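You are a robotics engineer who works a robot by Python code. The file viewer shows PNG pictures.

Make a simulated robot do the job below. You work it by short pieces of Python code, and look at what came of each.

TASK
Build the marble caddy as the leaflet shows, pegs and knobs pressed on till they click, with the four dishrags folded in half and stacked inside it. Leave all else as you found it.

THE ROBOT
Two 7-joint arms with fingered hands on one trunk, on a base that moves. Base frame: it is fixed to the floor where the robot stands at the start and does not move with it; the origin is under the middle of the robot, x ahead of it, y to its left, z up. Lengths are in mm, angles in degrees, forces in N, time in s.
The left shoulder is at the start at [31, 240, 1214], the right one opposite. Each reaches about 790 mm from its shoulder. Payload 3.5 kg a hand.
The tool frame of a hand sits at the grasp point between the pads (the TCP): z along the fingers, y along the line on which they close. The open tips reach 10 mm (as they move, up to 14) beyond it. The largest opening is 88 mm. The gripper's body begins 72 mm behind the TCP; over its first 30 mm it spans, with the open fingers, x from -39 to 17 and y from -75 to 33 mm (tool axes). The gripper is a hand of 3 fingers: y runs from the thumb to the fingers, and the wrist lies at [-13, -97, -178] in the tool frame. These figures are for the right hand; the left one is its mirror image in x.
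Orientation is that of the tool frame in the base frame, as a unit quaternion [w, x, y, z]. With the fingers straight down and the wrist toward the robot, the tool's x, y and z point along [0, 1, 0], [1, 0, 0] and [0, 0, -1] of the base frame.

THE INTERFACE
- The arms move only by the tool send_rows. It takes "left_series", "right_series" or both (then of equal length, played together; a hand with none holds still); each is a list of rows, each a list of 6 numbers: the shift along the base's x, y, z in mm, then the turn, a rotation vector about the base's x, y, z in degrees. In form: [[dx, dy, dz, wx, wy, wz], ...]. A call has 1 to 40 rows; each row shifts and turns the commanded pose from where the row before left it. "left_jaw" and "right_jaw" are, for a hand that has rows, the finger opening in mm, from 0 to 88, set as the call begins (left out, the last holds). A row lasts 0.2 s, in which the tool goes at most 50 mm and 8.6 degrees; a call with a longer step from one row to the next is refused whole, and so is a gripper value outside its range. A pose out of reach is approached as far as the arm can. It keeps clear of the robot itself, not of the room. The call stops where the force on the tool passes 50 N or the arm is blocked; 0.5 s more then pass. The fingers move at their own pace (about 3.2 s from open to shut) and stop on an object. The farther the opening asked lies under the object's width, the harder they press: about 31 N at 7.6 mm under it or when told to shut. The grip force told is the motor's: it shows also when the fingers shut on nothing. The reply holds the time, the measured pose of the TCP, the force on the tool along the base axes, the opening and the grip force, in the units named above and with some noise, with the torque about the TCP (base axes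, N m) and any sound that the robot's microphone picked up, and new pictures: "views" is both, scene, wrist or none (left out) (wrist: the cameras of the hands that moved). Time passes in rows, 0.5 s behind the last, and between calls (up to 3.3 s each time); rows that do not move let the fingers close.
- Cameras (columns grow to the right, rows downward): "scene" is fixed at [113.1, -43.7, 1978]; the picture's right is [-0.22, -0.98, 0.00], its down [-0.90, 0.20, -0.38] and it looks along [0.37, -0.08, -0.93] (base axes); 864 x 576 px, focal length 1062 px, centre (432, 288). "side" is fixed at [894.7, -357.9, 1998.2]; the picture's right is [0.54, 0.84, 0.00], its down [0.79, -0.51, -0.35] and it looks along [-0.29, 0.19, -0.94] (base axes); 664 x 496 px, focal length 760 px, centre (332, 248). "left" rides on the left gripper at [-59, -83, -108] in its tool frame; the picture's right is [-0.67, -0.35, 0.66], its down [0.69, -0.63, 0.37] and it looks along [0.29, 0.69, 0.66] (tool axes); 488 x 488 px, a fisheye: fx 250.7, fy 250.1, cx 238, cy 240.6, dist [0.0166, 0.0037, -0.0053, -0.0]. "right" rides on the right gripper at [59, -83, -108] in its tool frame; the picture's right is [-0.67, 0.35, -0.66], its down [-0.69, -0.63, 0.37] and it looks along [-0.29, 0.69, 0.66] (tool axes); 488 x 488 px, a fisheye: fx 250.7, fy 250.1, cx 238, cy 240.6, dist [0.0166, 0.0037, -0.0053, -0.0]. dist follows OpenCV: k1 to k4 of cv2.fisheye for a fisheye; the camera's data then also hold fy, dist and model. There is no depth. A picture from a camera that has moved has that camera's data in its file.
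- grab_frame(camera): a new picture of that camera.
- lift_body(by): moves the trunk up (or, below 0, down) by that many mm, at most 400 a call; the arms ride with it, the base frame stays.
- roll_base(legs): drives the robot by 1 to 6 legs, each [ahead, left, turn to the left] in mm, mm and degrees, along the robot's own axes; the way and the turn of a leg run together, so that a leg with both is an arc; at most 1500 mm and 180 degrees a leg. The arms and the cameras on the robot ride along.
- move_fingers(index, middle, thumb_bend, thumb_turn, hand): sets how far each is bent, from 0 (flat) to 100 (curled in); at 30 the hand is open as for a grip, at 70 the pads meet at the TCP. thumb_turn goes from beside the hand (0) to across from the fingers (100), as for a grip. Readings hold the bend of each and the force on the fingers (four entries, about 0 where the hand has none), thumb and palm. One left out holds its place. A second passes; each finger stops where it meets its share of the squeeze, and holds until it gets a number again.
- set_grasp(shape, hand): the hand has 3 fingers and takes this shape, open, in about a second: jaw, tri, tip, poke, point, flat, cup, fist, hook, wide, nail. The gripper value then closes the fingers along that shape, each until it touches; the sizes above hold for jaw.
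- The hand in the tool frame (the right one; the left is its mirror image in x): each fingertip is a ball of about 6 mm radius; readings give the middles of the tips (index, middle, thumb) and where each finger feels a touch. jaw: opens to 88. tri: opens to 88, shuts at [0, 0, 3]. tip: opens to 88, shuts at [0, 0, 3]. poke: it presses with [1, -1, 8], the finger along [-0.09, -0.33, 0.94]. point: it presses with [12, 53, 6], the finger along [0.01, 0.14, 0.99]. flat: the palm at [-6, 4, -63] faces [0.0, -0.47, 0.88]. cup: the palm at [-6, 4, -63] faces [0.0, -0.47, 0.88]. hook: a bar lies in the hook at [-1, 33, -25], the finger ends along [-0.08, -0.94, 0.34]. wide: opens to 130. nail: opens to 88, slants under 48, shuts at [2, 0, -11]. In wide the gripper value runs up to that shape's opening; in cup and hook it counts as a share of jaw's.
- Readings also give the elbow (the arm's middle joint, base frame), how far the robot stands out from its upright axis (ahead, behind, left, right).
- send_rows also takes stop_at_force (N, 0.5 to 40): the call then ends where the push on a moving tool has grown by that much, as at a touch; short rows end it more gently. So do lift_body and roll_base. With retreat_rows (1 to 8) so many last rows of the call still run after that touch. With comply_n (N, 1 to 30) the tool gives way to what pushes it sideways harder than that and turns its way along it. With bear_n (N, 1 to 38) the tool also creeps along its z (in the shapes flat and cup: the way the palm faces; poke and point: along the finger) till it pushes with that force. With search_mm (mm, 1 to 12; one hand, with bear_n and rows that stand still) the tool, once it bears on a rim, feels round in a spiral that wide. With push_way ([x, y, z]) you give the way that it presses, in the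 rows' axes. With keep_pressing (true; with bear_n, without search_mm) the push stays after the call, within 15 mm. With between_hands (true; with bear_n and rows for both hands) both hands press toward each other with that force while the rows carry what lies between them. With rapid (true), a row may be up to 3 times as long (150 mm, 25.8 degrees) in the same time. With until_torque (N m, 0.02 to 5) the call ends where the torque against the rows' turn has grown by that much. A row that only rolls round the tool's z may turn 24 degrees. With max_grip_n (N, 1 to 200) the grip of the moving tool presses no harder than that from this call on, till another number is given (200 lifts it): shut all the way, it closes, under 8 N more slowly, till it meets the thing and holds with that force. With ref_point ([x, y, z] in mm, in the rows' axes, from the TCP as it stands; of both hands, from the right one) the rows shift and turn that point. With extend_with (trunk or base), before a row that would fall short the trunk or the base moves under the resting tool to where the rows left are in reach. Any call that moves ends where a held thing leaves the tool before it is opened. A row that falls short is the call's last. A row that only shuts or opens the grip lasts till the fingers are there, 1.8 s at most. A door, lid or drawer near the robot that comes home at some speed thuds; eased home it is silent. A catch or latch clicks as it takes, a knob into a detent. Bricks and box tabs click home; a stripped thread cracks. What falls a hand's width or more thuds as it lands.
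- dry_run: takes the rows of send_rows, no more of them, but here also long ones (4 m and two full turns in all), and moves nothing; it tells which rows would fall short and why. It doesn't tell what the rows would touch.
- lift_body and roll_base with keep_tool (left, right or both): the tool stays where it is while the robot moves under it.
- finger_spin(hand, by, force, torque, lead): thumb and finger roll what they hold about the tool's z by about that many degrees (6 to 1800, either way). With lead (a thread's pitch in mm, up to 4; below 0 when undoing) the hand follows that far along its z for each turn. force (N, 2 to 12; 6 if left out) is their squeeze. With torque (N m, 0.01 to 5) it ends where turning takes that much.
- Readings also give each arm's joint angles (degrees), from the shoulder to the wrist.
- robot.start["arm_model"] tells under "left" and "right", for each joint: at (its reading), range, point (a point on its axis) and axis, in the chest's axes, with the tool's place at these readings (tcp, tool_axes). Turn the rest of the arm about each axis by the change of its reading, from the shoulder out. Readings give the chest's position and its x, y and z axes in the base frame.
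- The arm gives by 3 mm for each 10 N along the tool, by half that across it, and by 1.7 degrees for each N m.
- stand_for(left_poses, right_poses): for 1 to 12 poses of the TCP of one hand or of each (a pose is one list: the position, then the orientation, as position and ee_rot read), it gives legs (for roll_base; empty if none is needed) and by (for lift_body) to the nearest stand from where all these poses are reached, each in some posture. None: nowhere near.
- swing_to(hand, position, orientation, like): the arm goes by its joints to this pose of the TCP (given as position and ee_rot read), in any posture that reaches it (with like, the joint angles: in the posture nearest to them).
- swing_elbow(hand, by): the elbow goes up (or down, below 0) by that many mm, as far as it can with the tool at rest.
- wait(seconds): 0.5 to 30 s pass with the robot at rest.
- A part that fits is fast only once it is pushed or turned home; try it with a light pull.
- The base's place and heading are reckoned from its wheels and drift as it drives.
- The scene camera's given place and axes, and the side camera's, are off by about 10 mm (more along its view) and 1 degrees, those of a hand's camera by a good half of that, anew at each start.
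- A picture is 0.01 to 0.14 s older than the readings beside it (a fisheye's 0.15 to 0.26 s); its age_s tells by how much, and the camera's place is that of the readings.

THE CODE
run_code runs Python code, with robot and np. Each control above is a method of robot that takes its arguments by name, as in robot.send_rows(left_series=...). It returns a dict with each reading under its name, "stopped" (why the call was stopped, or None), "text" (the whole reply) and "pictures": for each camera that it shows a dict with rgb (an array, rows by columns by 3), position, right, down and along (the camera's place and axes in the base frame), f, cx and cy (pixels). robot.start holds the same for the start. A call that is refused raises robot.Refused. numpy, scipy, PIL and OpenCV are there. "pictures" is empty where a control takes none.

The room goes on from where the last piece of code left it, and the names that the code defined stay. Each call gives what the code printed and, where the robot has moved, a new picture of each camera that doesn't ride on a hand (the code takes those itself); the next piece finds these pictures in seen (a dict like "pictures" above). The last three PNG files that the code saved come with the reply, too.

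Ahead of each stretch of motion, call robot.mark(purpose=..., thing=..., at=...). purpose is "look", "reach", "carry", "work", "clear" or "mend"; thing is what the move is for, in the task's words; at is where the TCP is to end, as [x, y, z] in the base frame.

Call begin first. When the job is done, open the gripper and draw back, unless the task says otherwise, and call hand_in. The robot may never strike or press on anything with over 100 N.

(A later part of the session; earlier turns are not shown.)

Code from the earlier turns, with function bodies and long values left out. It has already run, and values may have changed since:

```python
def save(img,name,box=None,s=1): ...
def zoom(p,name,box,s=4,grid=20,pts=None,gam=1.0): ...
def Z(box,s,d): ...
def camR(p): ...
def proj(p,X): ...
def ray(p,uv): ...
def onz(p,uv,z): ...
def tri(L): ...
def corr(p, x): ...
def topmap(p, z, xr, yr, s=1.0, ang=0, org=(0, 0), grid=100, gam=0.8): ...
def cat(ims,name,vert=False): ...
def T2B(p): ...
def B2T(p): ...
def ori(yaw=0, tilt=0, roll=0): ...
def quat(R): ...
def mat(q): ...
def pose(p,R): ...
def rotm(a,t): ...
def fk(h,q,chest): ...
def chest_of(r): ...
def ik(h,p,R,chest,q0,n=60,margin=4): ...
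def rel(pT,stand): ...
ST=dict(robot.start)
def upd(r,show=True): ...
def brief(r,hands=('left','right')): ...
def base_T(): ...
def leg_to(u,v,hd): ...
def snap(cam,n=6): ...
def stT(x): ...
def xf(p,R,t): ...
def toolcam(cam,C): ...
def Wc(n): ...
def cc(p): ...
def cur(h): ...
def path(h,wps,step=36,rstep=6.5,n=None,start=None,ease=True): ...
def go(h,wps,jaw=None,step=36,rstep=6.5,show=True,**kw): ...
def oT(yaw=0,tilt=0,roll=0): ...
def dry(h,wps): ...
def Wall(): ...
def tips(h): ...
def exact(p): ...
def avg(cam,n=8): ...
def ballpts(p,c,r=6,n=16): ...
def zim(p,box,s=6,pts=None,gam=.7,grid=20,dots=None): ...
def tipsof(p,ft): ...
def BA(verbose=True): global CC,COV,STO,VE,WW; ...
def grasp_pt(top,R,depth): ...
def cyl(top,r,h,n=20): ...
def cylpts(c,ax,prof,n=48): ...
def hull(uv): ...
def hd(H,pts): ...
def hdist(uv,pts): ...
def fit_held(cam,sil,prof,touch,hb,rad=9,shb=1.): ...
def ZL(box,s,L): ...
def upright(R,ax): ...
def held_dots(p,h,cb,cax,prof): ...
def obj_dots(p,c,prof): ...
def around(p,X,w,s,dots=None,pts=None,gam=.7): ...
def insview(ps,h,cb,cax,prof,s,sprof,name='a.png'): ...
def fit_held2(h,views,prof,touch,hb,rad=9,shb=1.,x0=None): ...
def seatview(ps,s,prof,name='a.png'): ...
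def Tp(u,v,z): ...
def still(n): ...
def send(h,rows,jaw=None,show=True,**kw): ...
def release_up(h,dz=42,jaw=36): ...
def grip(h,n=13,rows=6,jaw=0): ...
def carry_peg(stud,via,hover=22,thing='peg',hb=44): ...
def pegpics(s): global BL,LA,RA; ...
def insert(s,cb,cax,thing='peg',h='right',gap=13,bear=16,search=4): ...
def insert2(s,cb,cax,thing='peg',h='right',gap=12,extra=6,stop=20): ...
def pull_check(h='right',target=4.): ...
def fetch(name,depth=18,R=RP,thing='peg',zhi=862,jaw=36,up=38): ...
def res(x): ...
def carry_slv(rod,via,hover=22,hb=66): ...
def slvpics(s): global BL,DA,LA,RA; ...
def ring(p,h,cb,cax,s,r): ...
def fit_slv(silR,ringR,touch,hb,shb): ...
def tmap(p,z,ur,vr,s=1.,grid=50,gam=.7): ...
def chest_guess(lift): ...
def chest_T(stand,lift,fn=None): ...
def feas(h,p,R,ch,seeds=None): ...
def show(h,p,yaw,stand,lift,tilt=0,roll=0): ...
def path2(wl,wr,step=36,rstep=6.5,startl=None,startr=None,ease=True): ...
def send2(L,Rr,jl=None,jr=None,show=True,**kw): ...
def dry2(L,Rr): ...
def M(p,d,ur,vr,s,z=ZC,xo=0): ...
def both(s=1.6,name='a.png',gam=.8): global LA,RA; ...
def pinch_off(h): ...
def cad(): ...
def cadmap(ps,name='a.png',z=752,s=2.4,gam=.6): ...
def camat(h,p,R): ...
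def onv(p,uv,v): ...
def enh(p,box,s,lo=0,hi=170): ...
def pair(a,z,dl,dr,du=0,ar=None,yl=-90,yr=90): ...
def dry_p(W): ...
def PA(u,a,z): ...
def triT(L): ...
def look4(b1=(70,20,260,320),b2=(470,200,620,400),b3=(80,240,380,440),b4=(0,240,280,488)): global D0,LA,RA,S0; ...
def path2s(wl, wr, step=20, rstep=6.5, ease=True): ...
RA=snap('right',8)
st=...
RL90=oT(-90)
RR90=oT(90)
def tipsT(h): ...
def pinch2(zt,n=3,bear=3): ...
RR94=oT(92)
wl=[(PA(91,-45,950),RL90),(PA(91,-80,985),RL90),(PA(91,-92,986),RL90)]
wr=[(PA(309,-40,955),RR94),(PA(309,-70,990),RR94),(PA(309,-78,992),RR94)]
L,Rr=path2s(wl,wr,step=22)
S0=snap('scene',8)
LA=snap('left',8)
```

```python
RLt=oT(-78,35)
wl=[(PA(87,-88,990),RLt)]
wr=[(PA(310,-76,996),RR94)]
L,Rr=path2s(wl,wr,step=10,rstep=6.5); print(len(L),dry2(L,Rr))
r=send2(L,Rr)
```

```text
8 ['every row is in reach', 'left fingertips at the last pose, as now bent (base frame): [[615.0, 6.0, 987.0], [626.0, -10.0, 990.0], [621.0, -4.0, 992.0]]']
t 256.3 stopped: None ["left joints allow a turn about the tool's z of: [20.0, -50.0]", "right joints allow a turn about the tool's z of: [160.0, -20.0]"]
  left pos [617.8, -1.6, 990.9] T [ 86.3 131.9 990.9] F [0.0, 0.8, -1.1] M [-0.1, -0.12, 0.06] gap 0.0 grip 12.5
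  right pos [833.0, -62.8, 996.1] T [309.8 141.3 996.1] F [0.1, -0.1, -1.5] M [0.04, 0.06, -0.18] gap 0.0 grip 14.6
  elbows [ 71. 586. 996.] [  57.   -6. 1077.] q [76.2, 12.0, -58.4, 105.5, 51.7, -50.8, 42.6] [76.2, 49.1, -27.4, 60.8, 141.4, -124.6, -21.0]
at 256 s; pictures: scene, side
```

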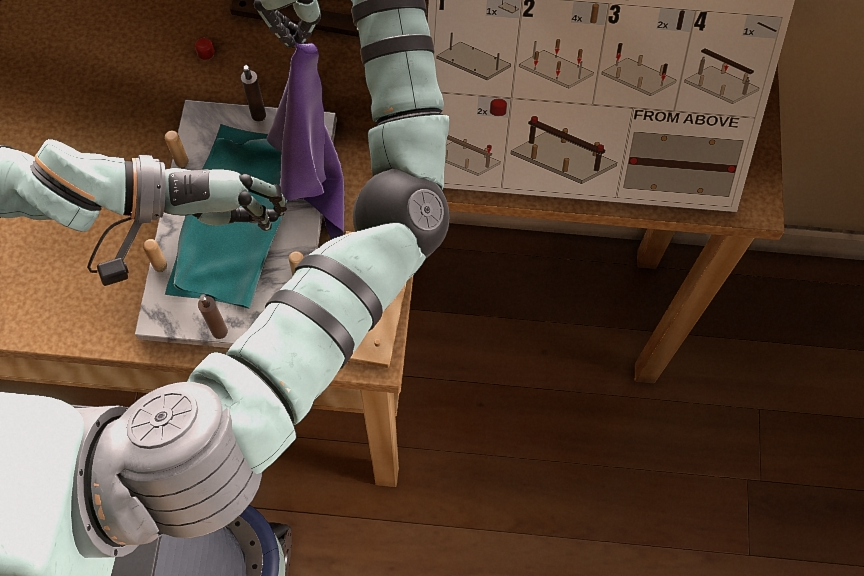

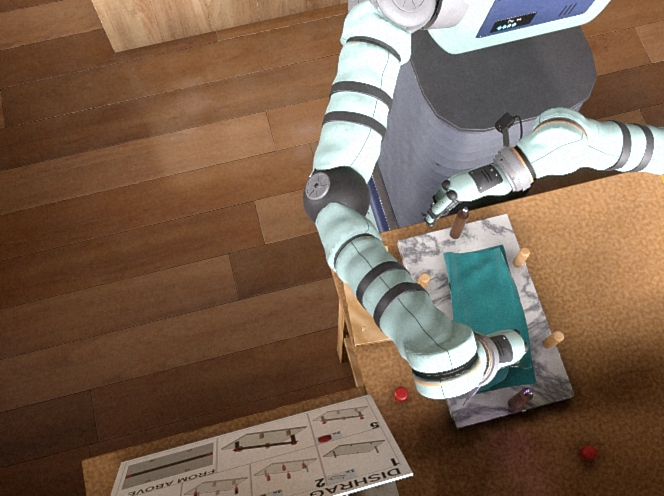

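```python
look4(b1=(210,160,350,340),b2=(380,180,580,440),b3=(200,200,488,440),b4=(0,130,200,380))
```

```text
at 259 s; pictures: a.png, b.png
```

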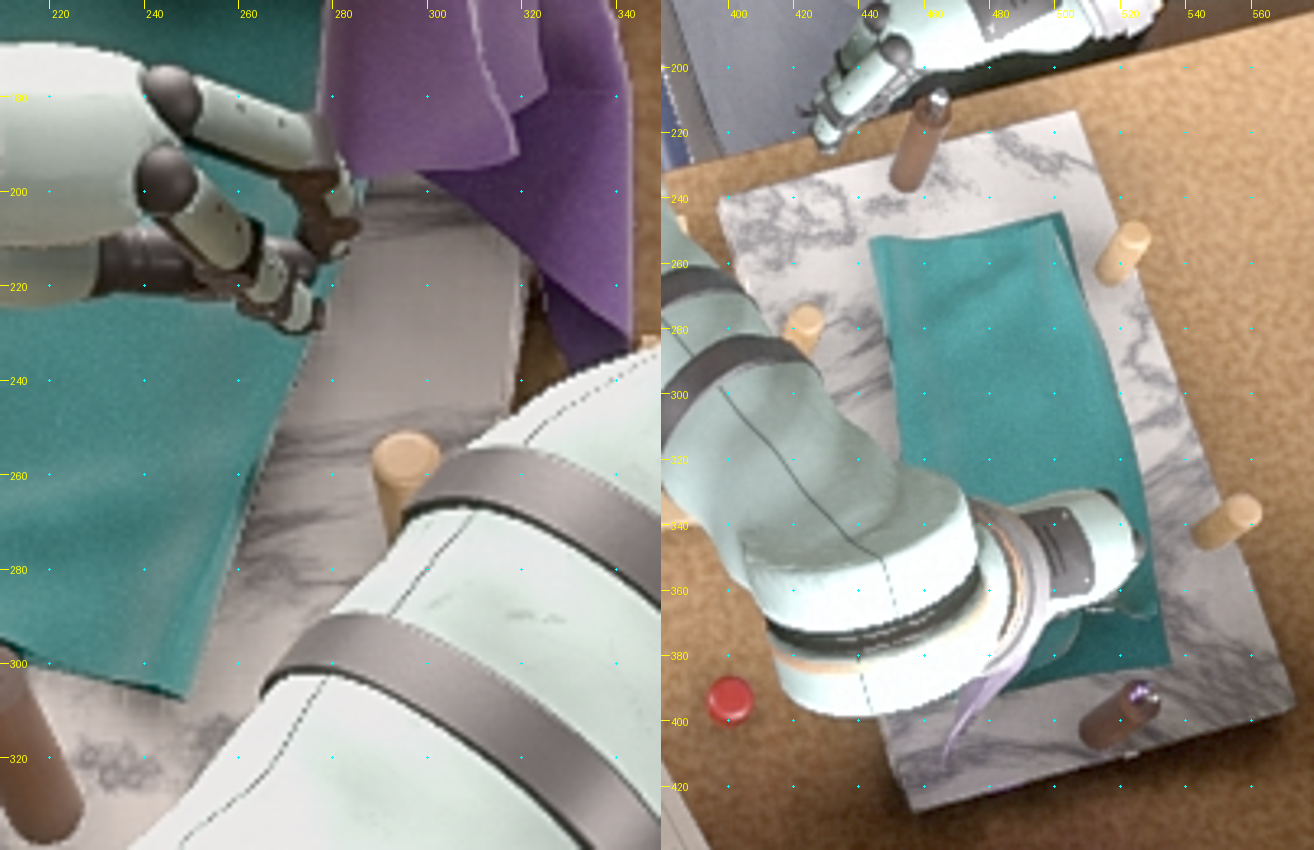

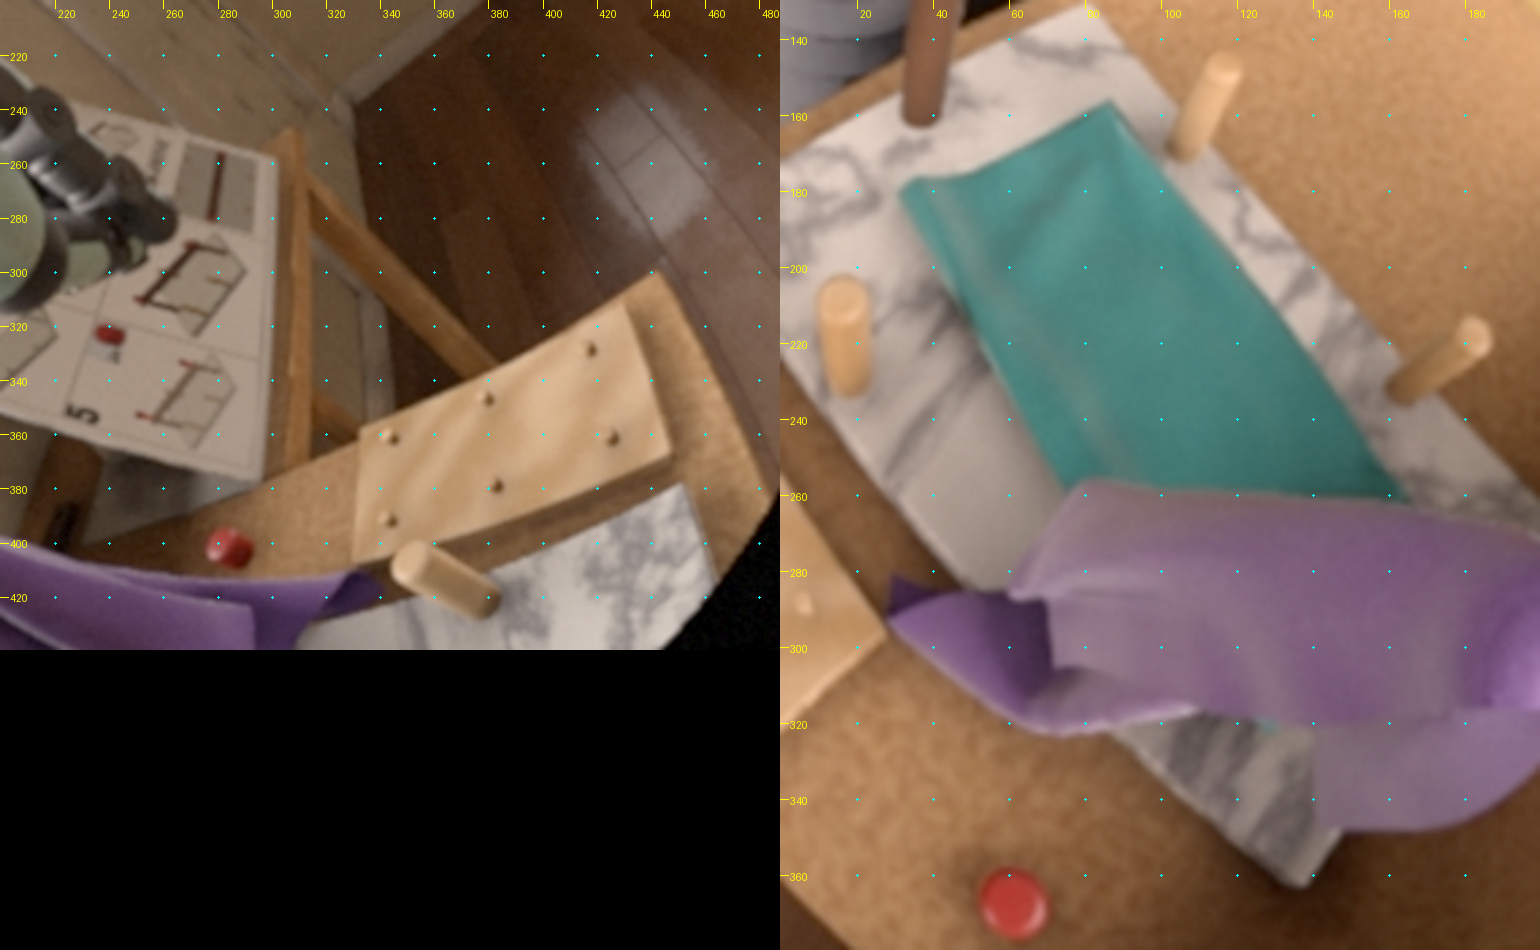

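```python
S0=snap('scene',6); RA=snap('right',6); LA=snap('left',6); D0=snap('side',4)
cat([zim(S0,(240,10,380,260),3.6,grid=20),zim(RA,(0,230,280,400),3.6)],'a.png')
cat([zim(LA,(0,0,488,488),1.7,grid=0)],'b.png')
print(ST['left_fingertips'],ST['right_fingertips'])
```

```text
[[-3.7, -6.6, -0.7], [9.1, 6.4, 5.0], [3.9, 3.3, 0.2]] [[5.1, 0.6, 3.3], [-9.7, -2.9, 1.2], [0.4, -8.4, 2.0]]
at 265 s; pictures: a.png, b.png
```

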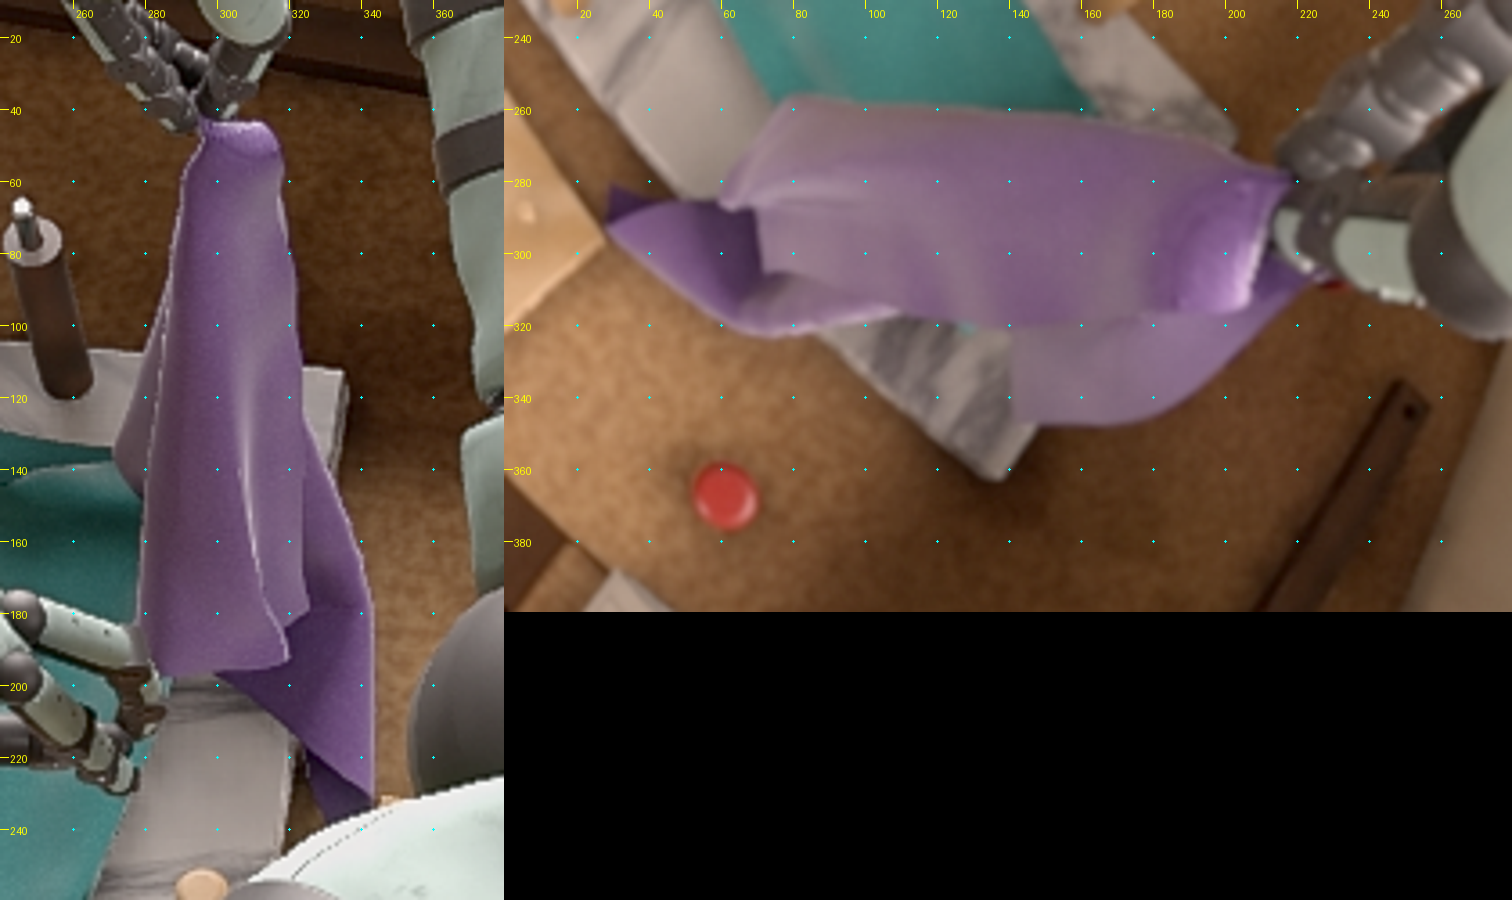

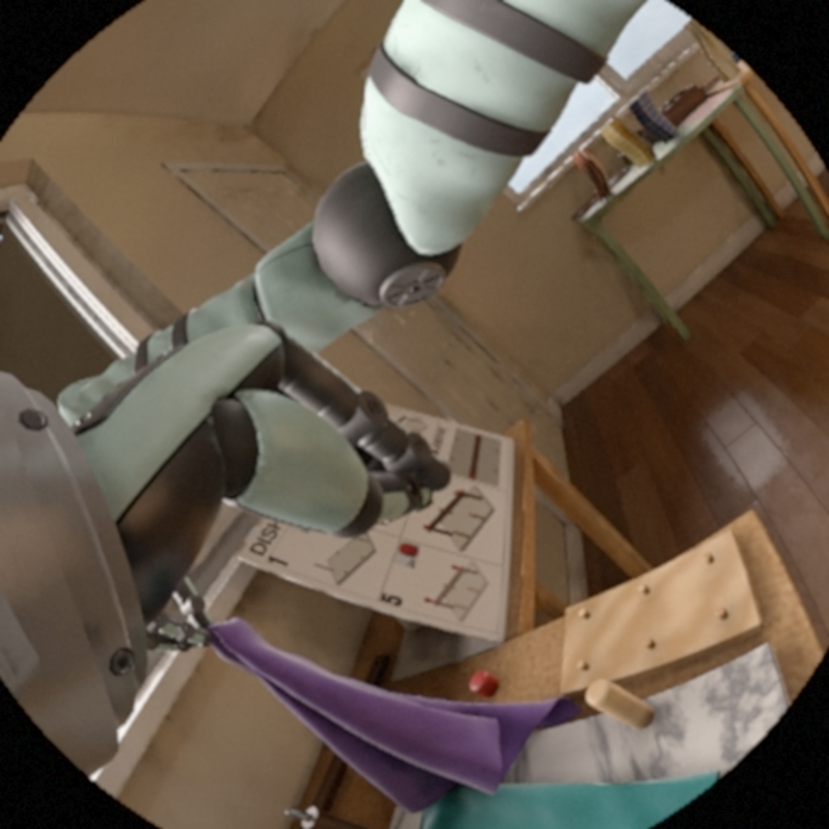

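```python
for p in [(290,160,1160),(290,280,1160),(270,300,1160),(290,330,1160)]:
    for y in (90,45): print(p,y,show('right',np.array(p,float),y,st,-100))
for p in [(230,160,915),(230,280,915),(150,300,930),(230,330,915)]:
    for y,ro in ((-90,65),(-120,65),(-70,65),(-90,45)): print(p,y,ro,show('left',np.array(p,float),y,st,-100,0,ro))
print(triT([(S0,(325,180)),(RA,(71,305))]),triT([(S0,(319,192)),(RA,(60,286)),(LA,(294,420))]),triT([(RA,(141,347)),(D0,(465,413))]))
```

```text
(290, 160, 1160) 90 r e=0 q=[87, 44, -17, 55, 159, -155, 14] elb=[81, 30, 1157]
(290, 160, 1160) 45 r e=0 q=[83, 61, -31, 82, 127, -111, 32] elb=[39, -40, 1162]
(290, 280, 1160) 90 r e=0 q=[95, 41, -38, 59, 148, -123, 0] elb=[91, 65, 1184]
(290, 280, 1160) 45 r e=0 q=[91, 48, -38, 83, 119, -107, 44] elb=[77, 24, 1173]
(270, 300, 1160) 90 r e=0 q=[94, 41, -39, 66, 147, -119, 3] elb=[90, 60, 1180]
(270, 300, 1160) 45 r e=0 q=[92, 48, -40, 88, 119, -107, 49] elb=[77, 25, 1177]
(290, 330, 1160) 90 r e=0 q=[98, 35, -39, 56, 144, -119, 0] elb=[98, 99, 1188]
(290, 330, 1160) 45 r e=0 q=[94, 42, -41, 81, 115, -106, 47] elb=[89, 59, 1179]
(230, 160, 915) -90 65 l e=0 q=[67, 0, -67, 86, 16, -68, 9] elb=[53, 542, 974]
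(230, 160, 915) -120 65 l e=0 q=[78, 16, -77, 86, 35, -24, -21] elb=[91, 602, 1035]
(230, 160, 915) -70 65 l e=0 q=[66, -13, -63, 73, 10, -88, 24] elb=[21, 482, 967]
(230, 160, 915) -90 45 l e=0 q=[66, -4, -53, 81, 40, -74, -2] elb=[46, 526, 973]
(230, 280, 915) -90 65 l e=0 q=[56, 20, -62, 110, 20, -69, 2] elb=[42, 656, 943]
(230, 280, 915) -120 65 l e=0 q=[48, 23, -46, 104, 65, -46, -66] elb=[17, 687, 921]
(230, 280, 915) -70 65 l e=0 q=[54, 7, -61, 103, 13, -94, 18] elb=[26, 593, 921]
(230, 280, 915) -90 45 l e=0 q=[53, 12, -46, 105, 47, -82, -7] elb=[35, 626, 930]
(150, 300, 930) -90 65 l e=0 q=[25, 2, -48, 126, 16, -83, -29] elb=[-96, 600, 835]
(150, 300, 930) -120 65 l e=0 q=[25, 6, -31, 123, 63, -78, -67] elb=[-87, 628, 838]
(150, 300, 930) -70 65 l e=0 q=[43, 4, -63, 119, 12, -110, 17] elb=[-16, 591, 882]
(150, 300, 930) -90 45 l e=0 q=[34, -1, -39, 123, 44, -106, -11] elb=[-51, 580, 860]
(230, 330, 915) -90 65 l e=0 q=[29, 6, -36, 116, 25, -70, -40] elb=[-69, 621, 846]
(230, 330, 915) -120 65 l e=0 q=[43, 29, -41, 109, 73, -48, -72] elb=[-2, 725, 917]
(230, 330, 915) -70 65 l e=0 q=[49, 14, -59, 112, 15, -94, 15] elb=[18, 639, 911]
(230, 330, 915) -90 45 l e=0 q=[46, 16, -40, 112, 51, -85, -13] elb=[13, 657, 909]
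(array([250.7, 112.2, 771.1]), [[0.2, 0.0], [0.2, -0.2]]) (array([223.8, 113.6, 788.8]), [[1.4, -0.0], [-2.8, -0.6], [-2.0, 2.9]]) (array([350.6, 129.1, 782.3]), [[-0.1, 0.1], [0.1, -0.0]])
at 265 s; pictures: none, as the robot has not moved
```

```python
wl=[(Tp(90,200,990),oT(-84,20,20)),(Tp(110,290,970),oT(-90,5,45)),(Tp(125,330,960),oT(-90,0,55))]
wr=[(Tp(305,150,1110),RR94),(Tp(295,225,1160),RR90),(Tp(290,295,1160),RR90)]
L,Rr=path2s(wl,wr,step=20); print(len(L),dry2(L,Rr))
robot.mark(purpose='mend',thing='purple dishrag',at=wr[-1][0].round().tolist())
r=send2(L,Rr,44,None)
```

```text
17 ['every row is in reach', 'left fingertips at the last pose, as now bent (base frame): [[716.0, 177.0, 954.0], [725.0, 166.0, 965.0], [721.0, 175.0, 962.0]]']
t 272.1 stopped: None ["left joints allow a turn about the tool's z of: [140.0, -120.0]", "right joints allow a turn about the tool's z of: [160.0, -20.0]"]
  left pos [717.0, 174.6, 960.0] T [125.1 330.3 960. ] F [-1.5, 0.2, -3.3] M [-0.22, -0.68, -0.05] gap 44.2 grip 0.1
  right pos [862.5, 90.5, 1160.2] T [ 289.7  296.1 1160.2] F [-0.1, 0.1, -0.9] M [0.02, 0.06, -0.13] gap 0.0 grip 14.8
  elbows [  84.  696. 1068.] [  89.   82. 1181.] q [84.0, 36.9, -74.5, 137.1, 44.8, -91.5, 40.1] [101.8, 39.0, -35.7, 56.7, 145.7, -124.6, 2.1]
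at 272 s; pictures: scene, side
```

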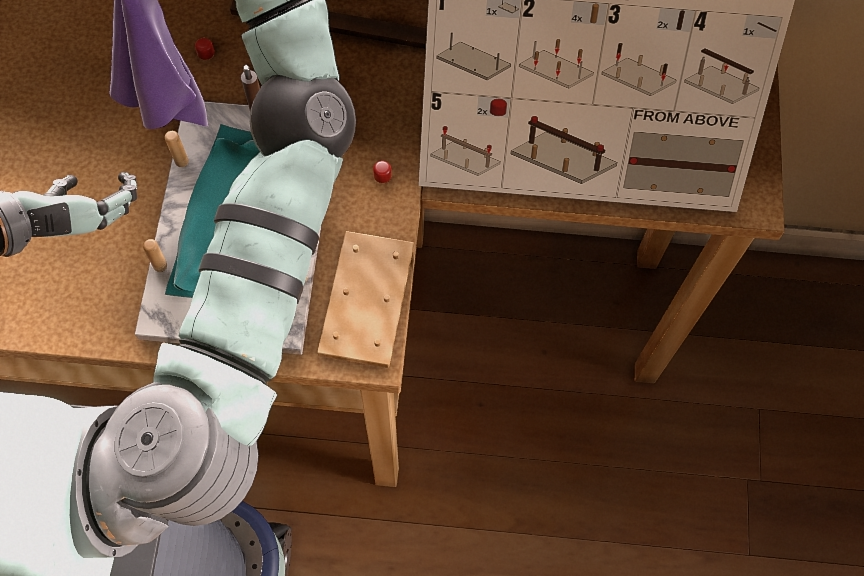

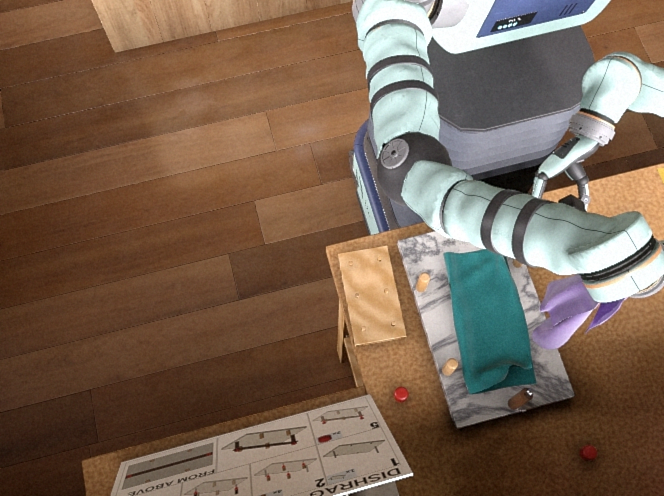

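```python
S0=snap('scene',4); RA=snap('right',4); LA=snap('left',4); D0=snap('side',4)
cat([zim(S0,(60,0,300,300),2.8,grid=20),zim(D0,(470,200,664,440),3.5)],'a.png')
cat([zim(LA,(0,0,488,488),1.6,grid=40),zim(RA,(0,0,488,488),1.6,grid=40)],'b.png')
print(ST['left_fingertips'],ST['right_fingertips'])
```

```text
[[-4.6, 28.2, 3.4], [9.0, 27.7, 3.7], [-0.5, -29.6, 1.4]] [[5.1, 0.6, 3.3], [-9.7, -2.9, 1.2], [0.4, -8.4, 2.0]]
at 275 s; pictures: a.png, b.png
```

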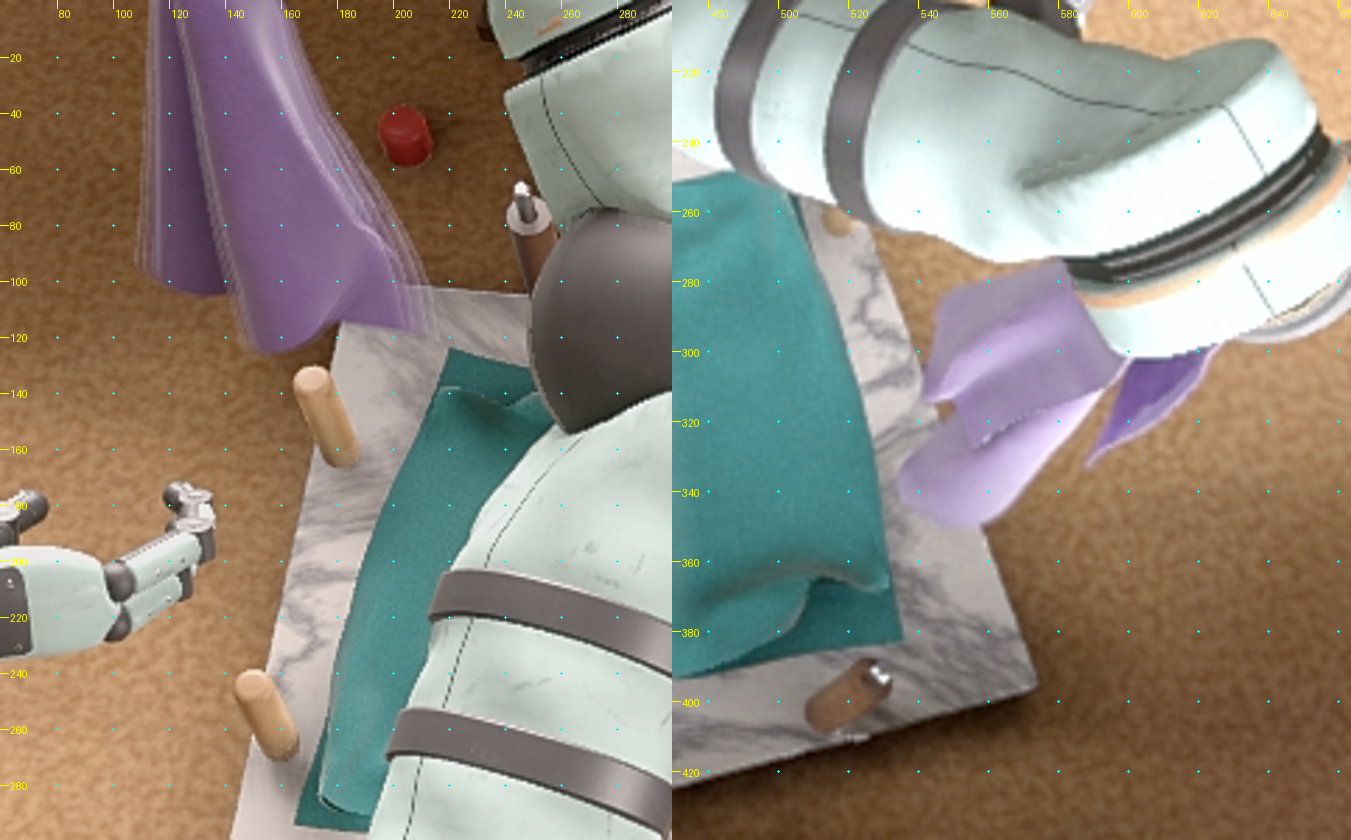

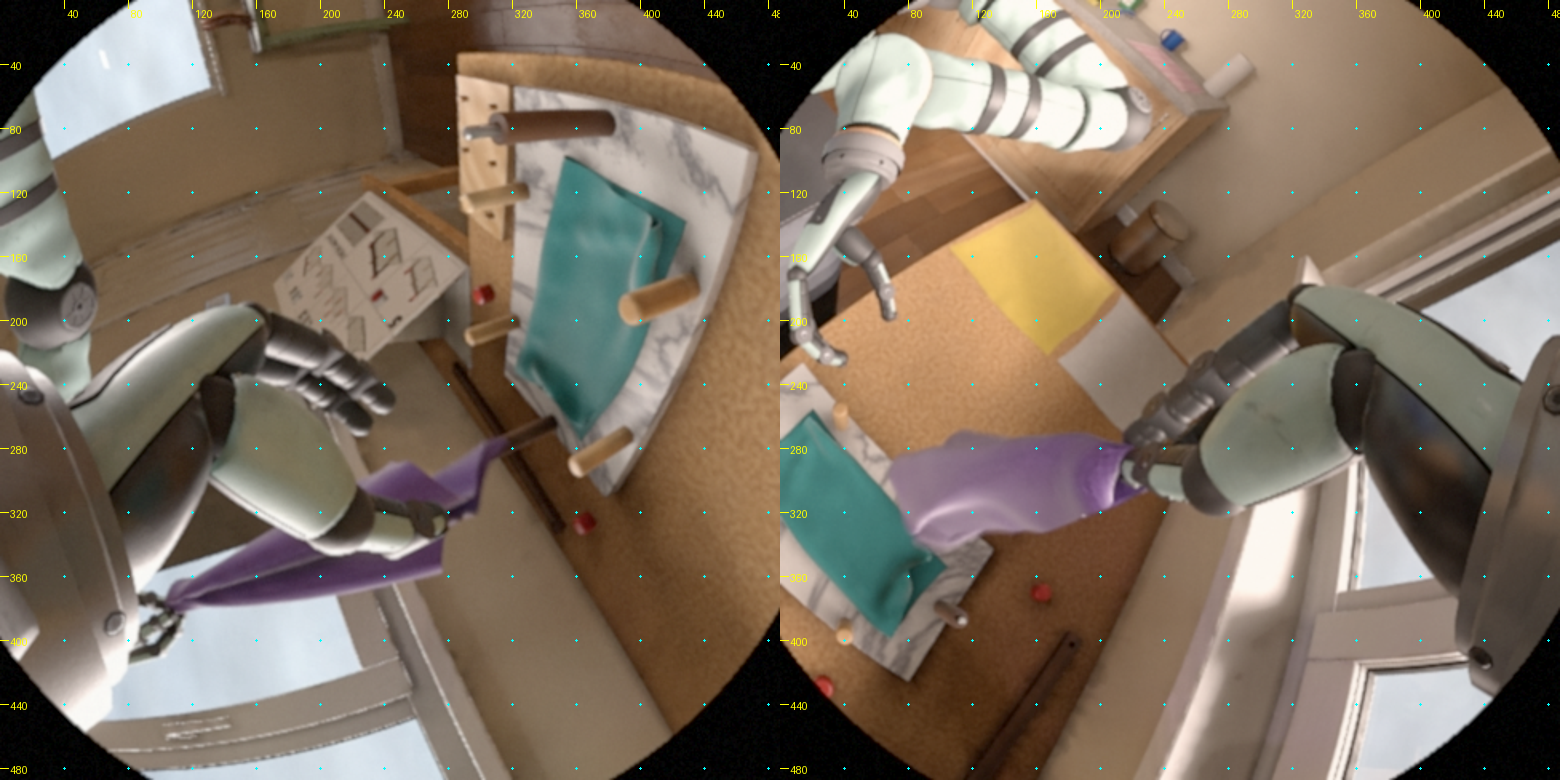

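```python
S0=snap('scene',2); D0=snap('side',2); RA=snap('right',2); LA=snap('left',2)
cat([zim(S0,(100,0,230,140),5.5,grid=10),zim(D0,(525,260,635,360),7.5,grid=10,gam=1.2)],'a.png')
cat([zim(LA,(100,260,330,390),4.5,grid=20),zim(RA,(55,255,235,355),5,grid=20)],'b.png',vert=True)
```

```text
at 279 s; pictures: a.png, b.png
```

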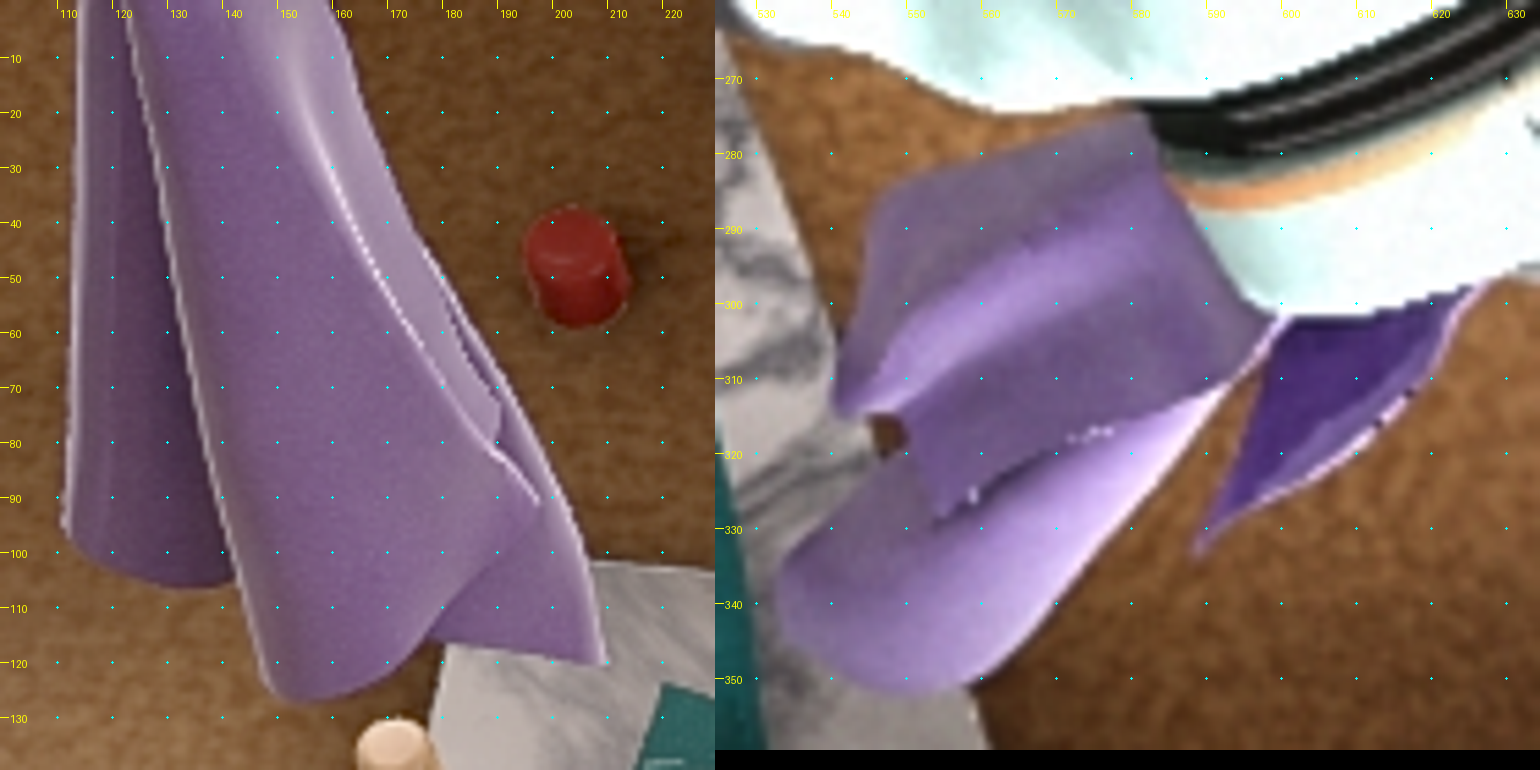

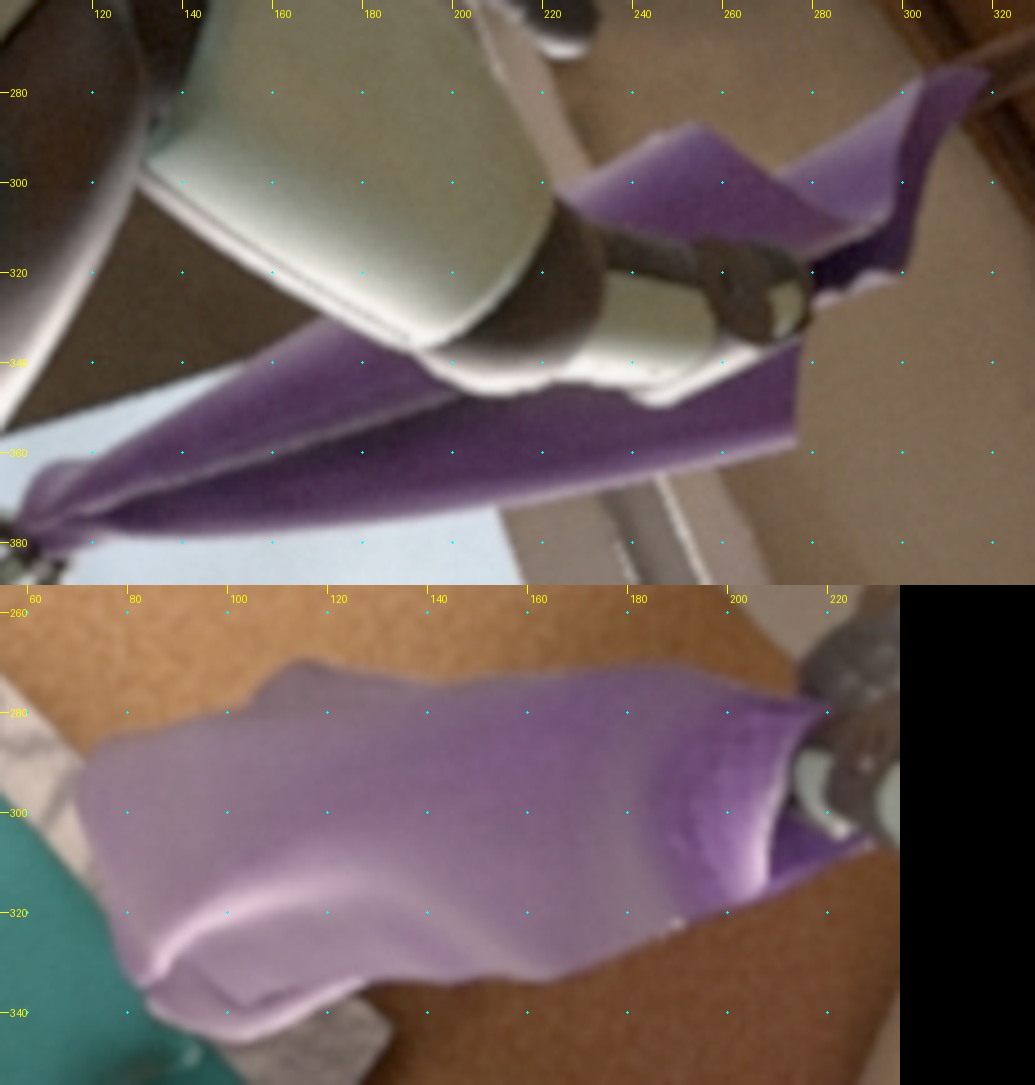

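```python
print('C2',triT([(S0,(190,80)),(D0,(554,329)),(RA,(103,339))]),triT([(D0,(554,329)),(RA,(103,339))]))
print('bump',triT([(S0,(197.5,91.5)),(D0,(541.5,314.5)),(RA,(83.5,335)),(LA,(254,287.5))]))
print('valley',triT([(D0,(549.5,316)),(RA,(93,329))]))
print('C4',triT([(S0,(111,96)),(D0,(588.5,333.5))]),triT([(LA,(276,358)),(S0,(111,96))]))
print('C3',triT([(S0,(209.5,120)),(LA,(319,275))]),triT([(S0,(209.5,120)),(D0,(533,338))]))
print('front fold',triT([(S0,(151,126)),(D0,(548,284)),(RA,(71,291))]))
```

```text
C2 (array([284.7, 262. , 930.2]), [[-0.4, -1.5], [-0.5, 1.3], [-1.5, -1.8]]) (array([285.4, 259.2, 942.9]), [[0.3, 0.1], [-0.3, 0.1]])
bump (array([262.1, 249. , 935.7]), [[-1.0, 1.8], [-0.9, 2.7], [-1.3, -1.4], [-1.5, 1.7]])
valley (array([267.1, 259.3, 947.8]), [[1.2, 0.4], [-1.4, 0.3]])
C4 (array([291.3, 356.6, 860.5]), [[14.6, 4.1], [11.1, -3.6]]) (array([243.6, 343.5, 947.8]), [[0.3, -2.5], [-1.9, -1.3]])
C3 (array([284.4, 255.3, 841.3]), [[-0.2, -0.3], [0.1, -0.3]]) (array([275.6, 252. , 856. ]), [[-0.9, -0.3], [-0.7, 0.2]])
front fold (array([216.6, 285.2, 930.9]), [[8.0, 1.1], [3.7, -0.6], [0.7, -3.0]])
at 279 s; pictures: none, as the robot has not moved
```

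```python
for p in [(120,390,1070),(150,390,1070),(170,395,1010),(260,400,910),(375,410,790),(360,400,780)]:
    print(p,show('right',np.array(p,float),60,st,-100))
wr=[(Tp(230,360,1160),oT(78)),(Tp(140,392,1130),oT(62)),(Tp(118,398,1075),oT(58))]
wl=[(Tp(105,430,950),oT(-90,0,35)),(Tp(100,540,930),oT(-90,0,10)),(Tp(100,570,900),RL90)]
L,Rr=path2s(wl,wr,step=24); print(len(L),dry2(L,Rr))
print(dry_p([(wl[-1],wr[-1]),(wl[-1],(Tp(260,402,925),oT(58))),(wl[-1],(Tp(372,405,790),oT(58)))]))
```

```text
(120, 390, 1070) r e=0 q=[86, 45, -46, 121, 111, -96, 63] elb=[84, 33, 1142]
(150, 390, 1070) r e=0 q=[85, 43, -46, 115, 111, -96, 57] elb=[86, 38, 1133]
(170, 395, 1010) r e=0 q=[75, 39, -46, 114, 101, -95, 53] elb=[84, 45, 1076]
(260, 400, 910) r e=0 q=[63, 26, -41, 91, 87, -89, 27] elb=[69, 85, 995]
(375, 410, 790) r e=0 q=[71, 4, -30, 29, 79, -65, -23] elb=[77, 206, 1011]
(360, 400, 780) r e=0 q=[65, 7, -31, 41, 76, -68, -16] elb=[68, 179, 981]
14 ['every row is in reach', 'left fingertips at the last pose, as now bent (base frame): [[755.0, 385.0, 897.0], [768.0, 380.0, 896.0], [777.0, 437.0, 898.0]]']
['every row is in reach', 'left fingertips at the last pose, as now bent (base frame): [[755.0, 385.0, 897.0], [768.0, 380.0, 896.0], [778.0, 437.0, 898.0]]']
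at 281 s; pictures: scene, side
```

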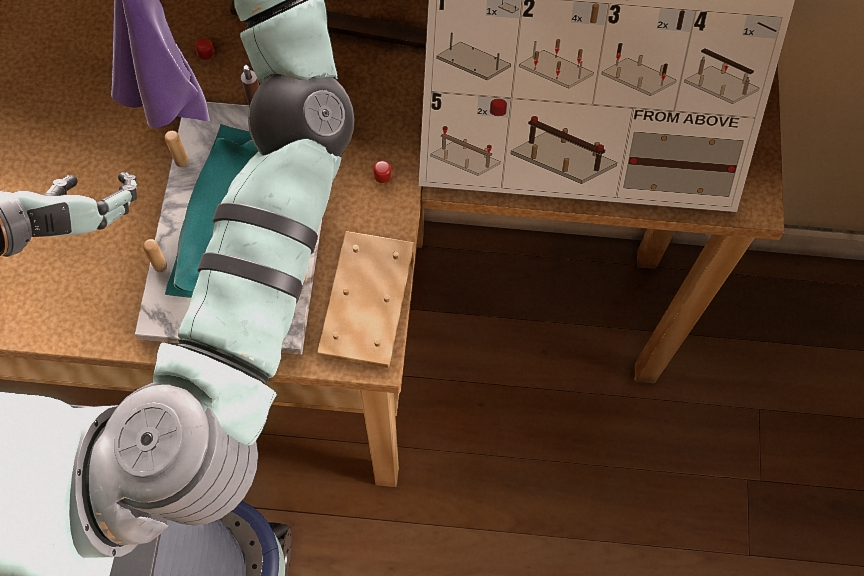

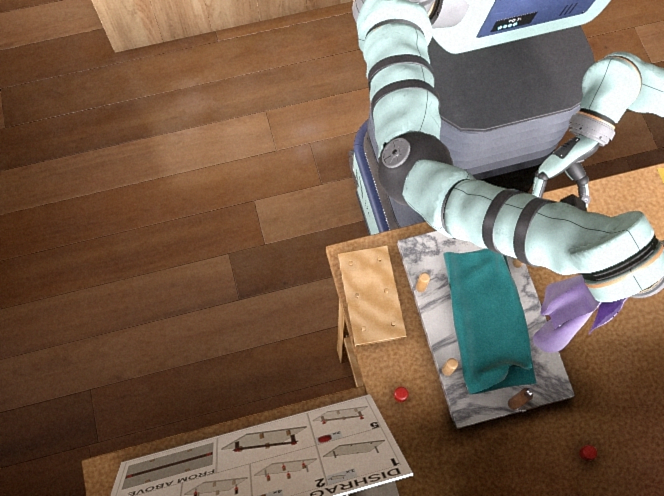

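```python
R58=oT(58)
wr=[(Tp(230,370,1160),oT(78)),(Tp(140,408,1130),oT(62)),(Tp(112,415,1072),R58)]
L,Rr=path2s(wl,wr,step=22)
robot.mark(purpose='mend',thing='purple dishrag',at=Tp(368,412,790).round().tolist())
r=send2(L,Rr,26,None)
r=go('right',[(Tp(135,415,1052),R58),(Tp(260,414,925),R58),(Tp(368,412,790),R58)],step=22)
S0=snap('scene',3); D0=snap('side',3); both(1.5,'b.png')
cat([tmap(p,735,(20,420),(310,560),2) for p in (S0,RA,LA)],'c.png')
```

```text
t 285.0 stopped: None ["left joints allow a turn about the tool's z of: [160.0, -50.0]", "right joints allow a turn about the tool's z of: [120.0, -80.0]"]
  left pos [768.2, 409.5, 899.6] T [100.  569.4 899.6] F [1.2, 1.8, -0.5] M [-0.13, 0.18, -0.05] gap 26.2 grip 0.1
  right pos [731.7, 259.3, 1071.5] T [ 112.5  415.3 1071.5] F [1.3, 0.0, -0.5] M [-0.08, 0.17, 0.04] gap 0.0 grip 15.1
  elbows [ -76.  884. 1049.] [  85.   55. 1159.] q [44.9, 73.1, -32.5, 124.6, 124.5, -78.9, -15.5] [97.4, 43.7, -50.5, 119.3, 110.2, -94.9, 68.2]
t 290.5 stopped: None ["right joints allow a turn about the tool's z of: [90.0, -10.0]"]
  right pos [972.7, 175.4, 790.4] T [367.6 411.3 790.4] F [1.0, 0.4, -1.2] M [0.01, 0.2, -0.1] gap 0.0 grip 15.0
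at 291 s; pictures: scene, side, b.png, c.png
```

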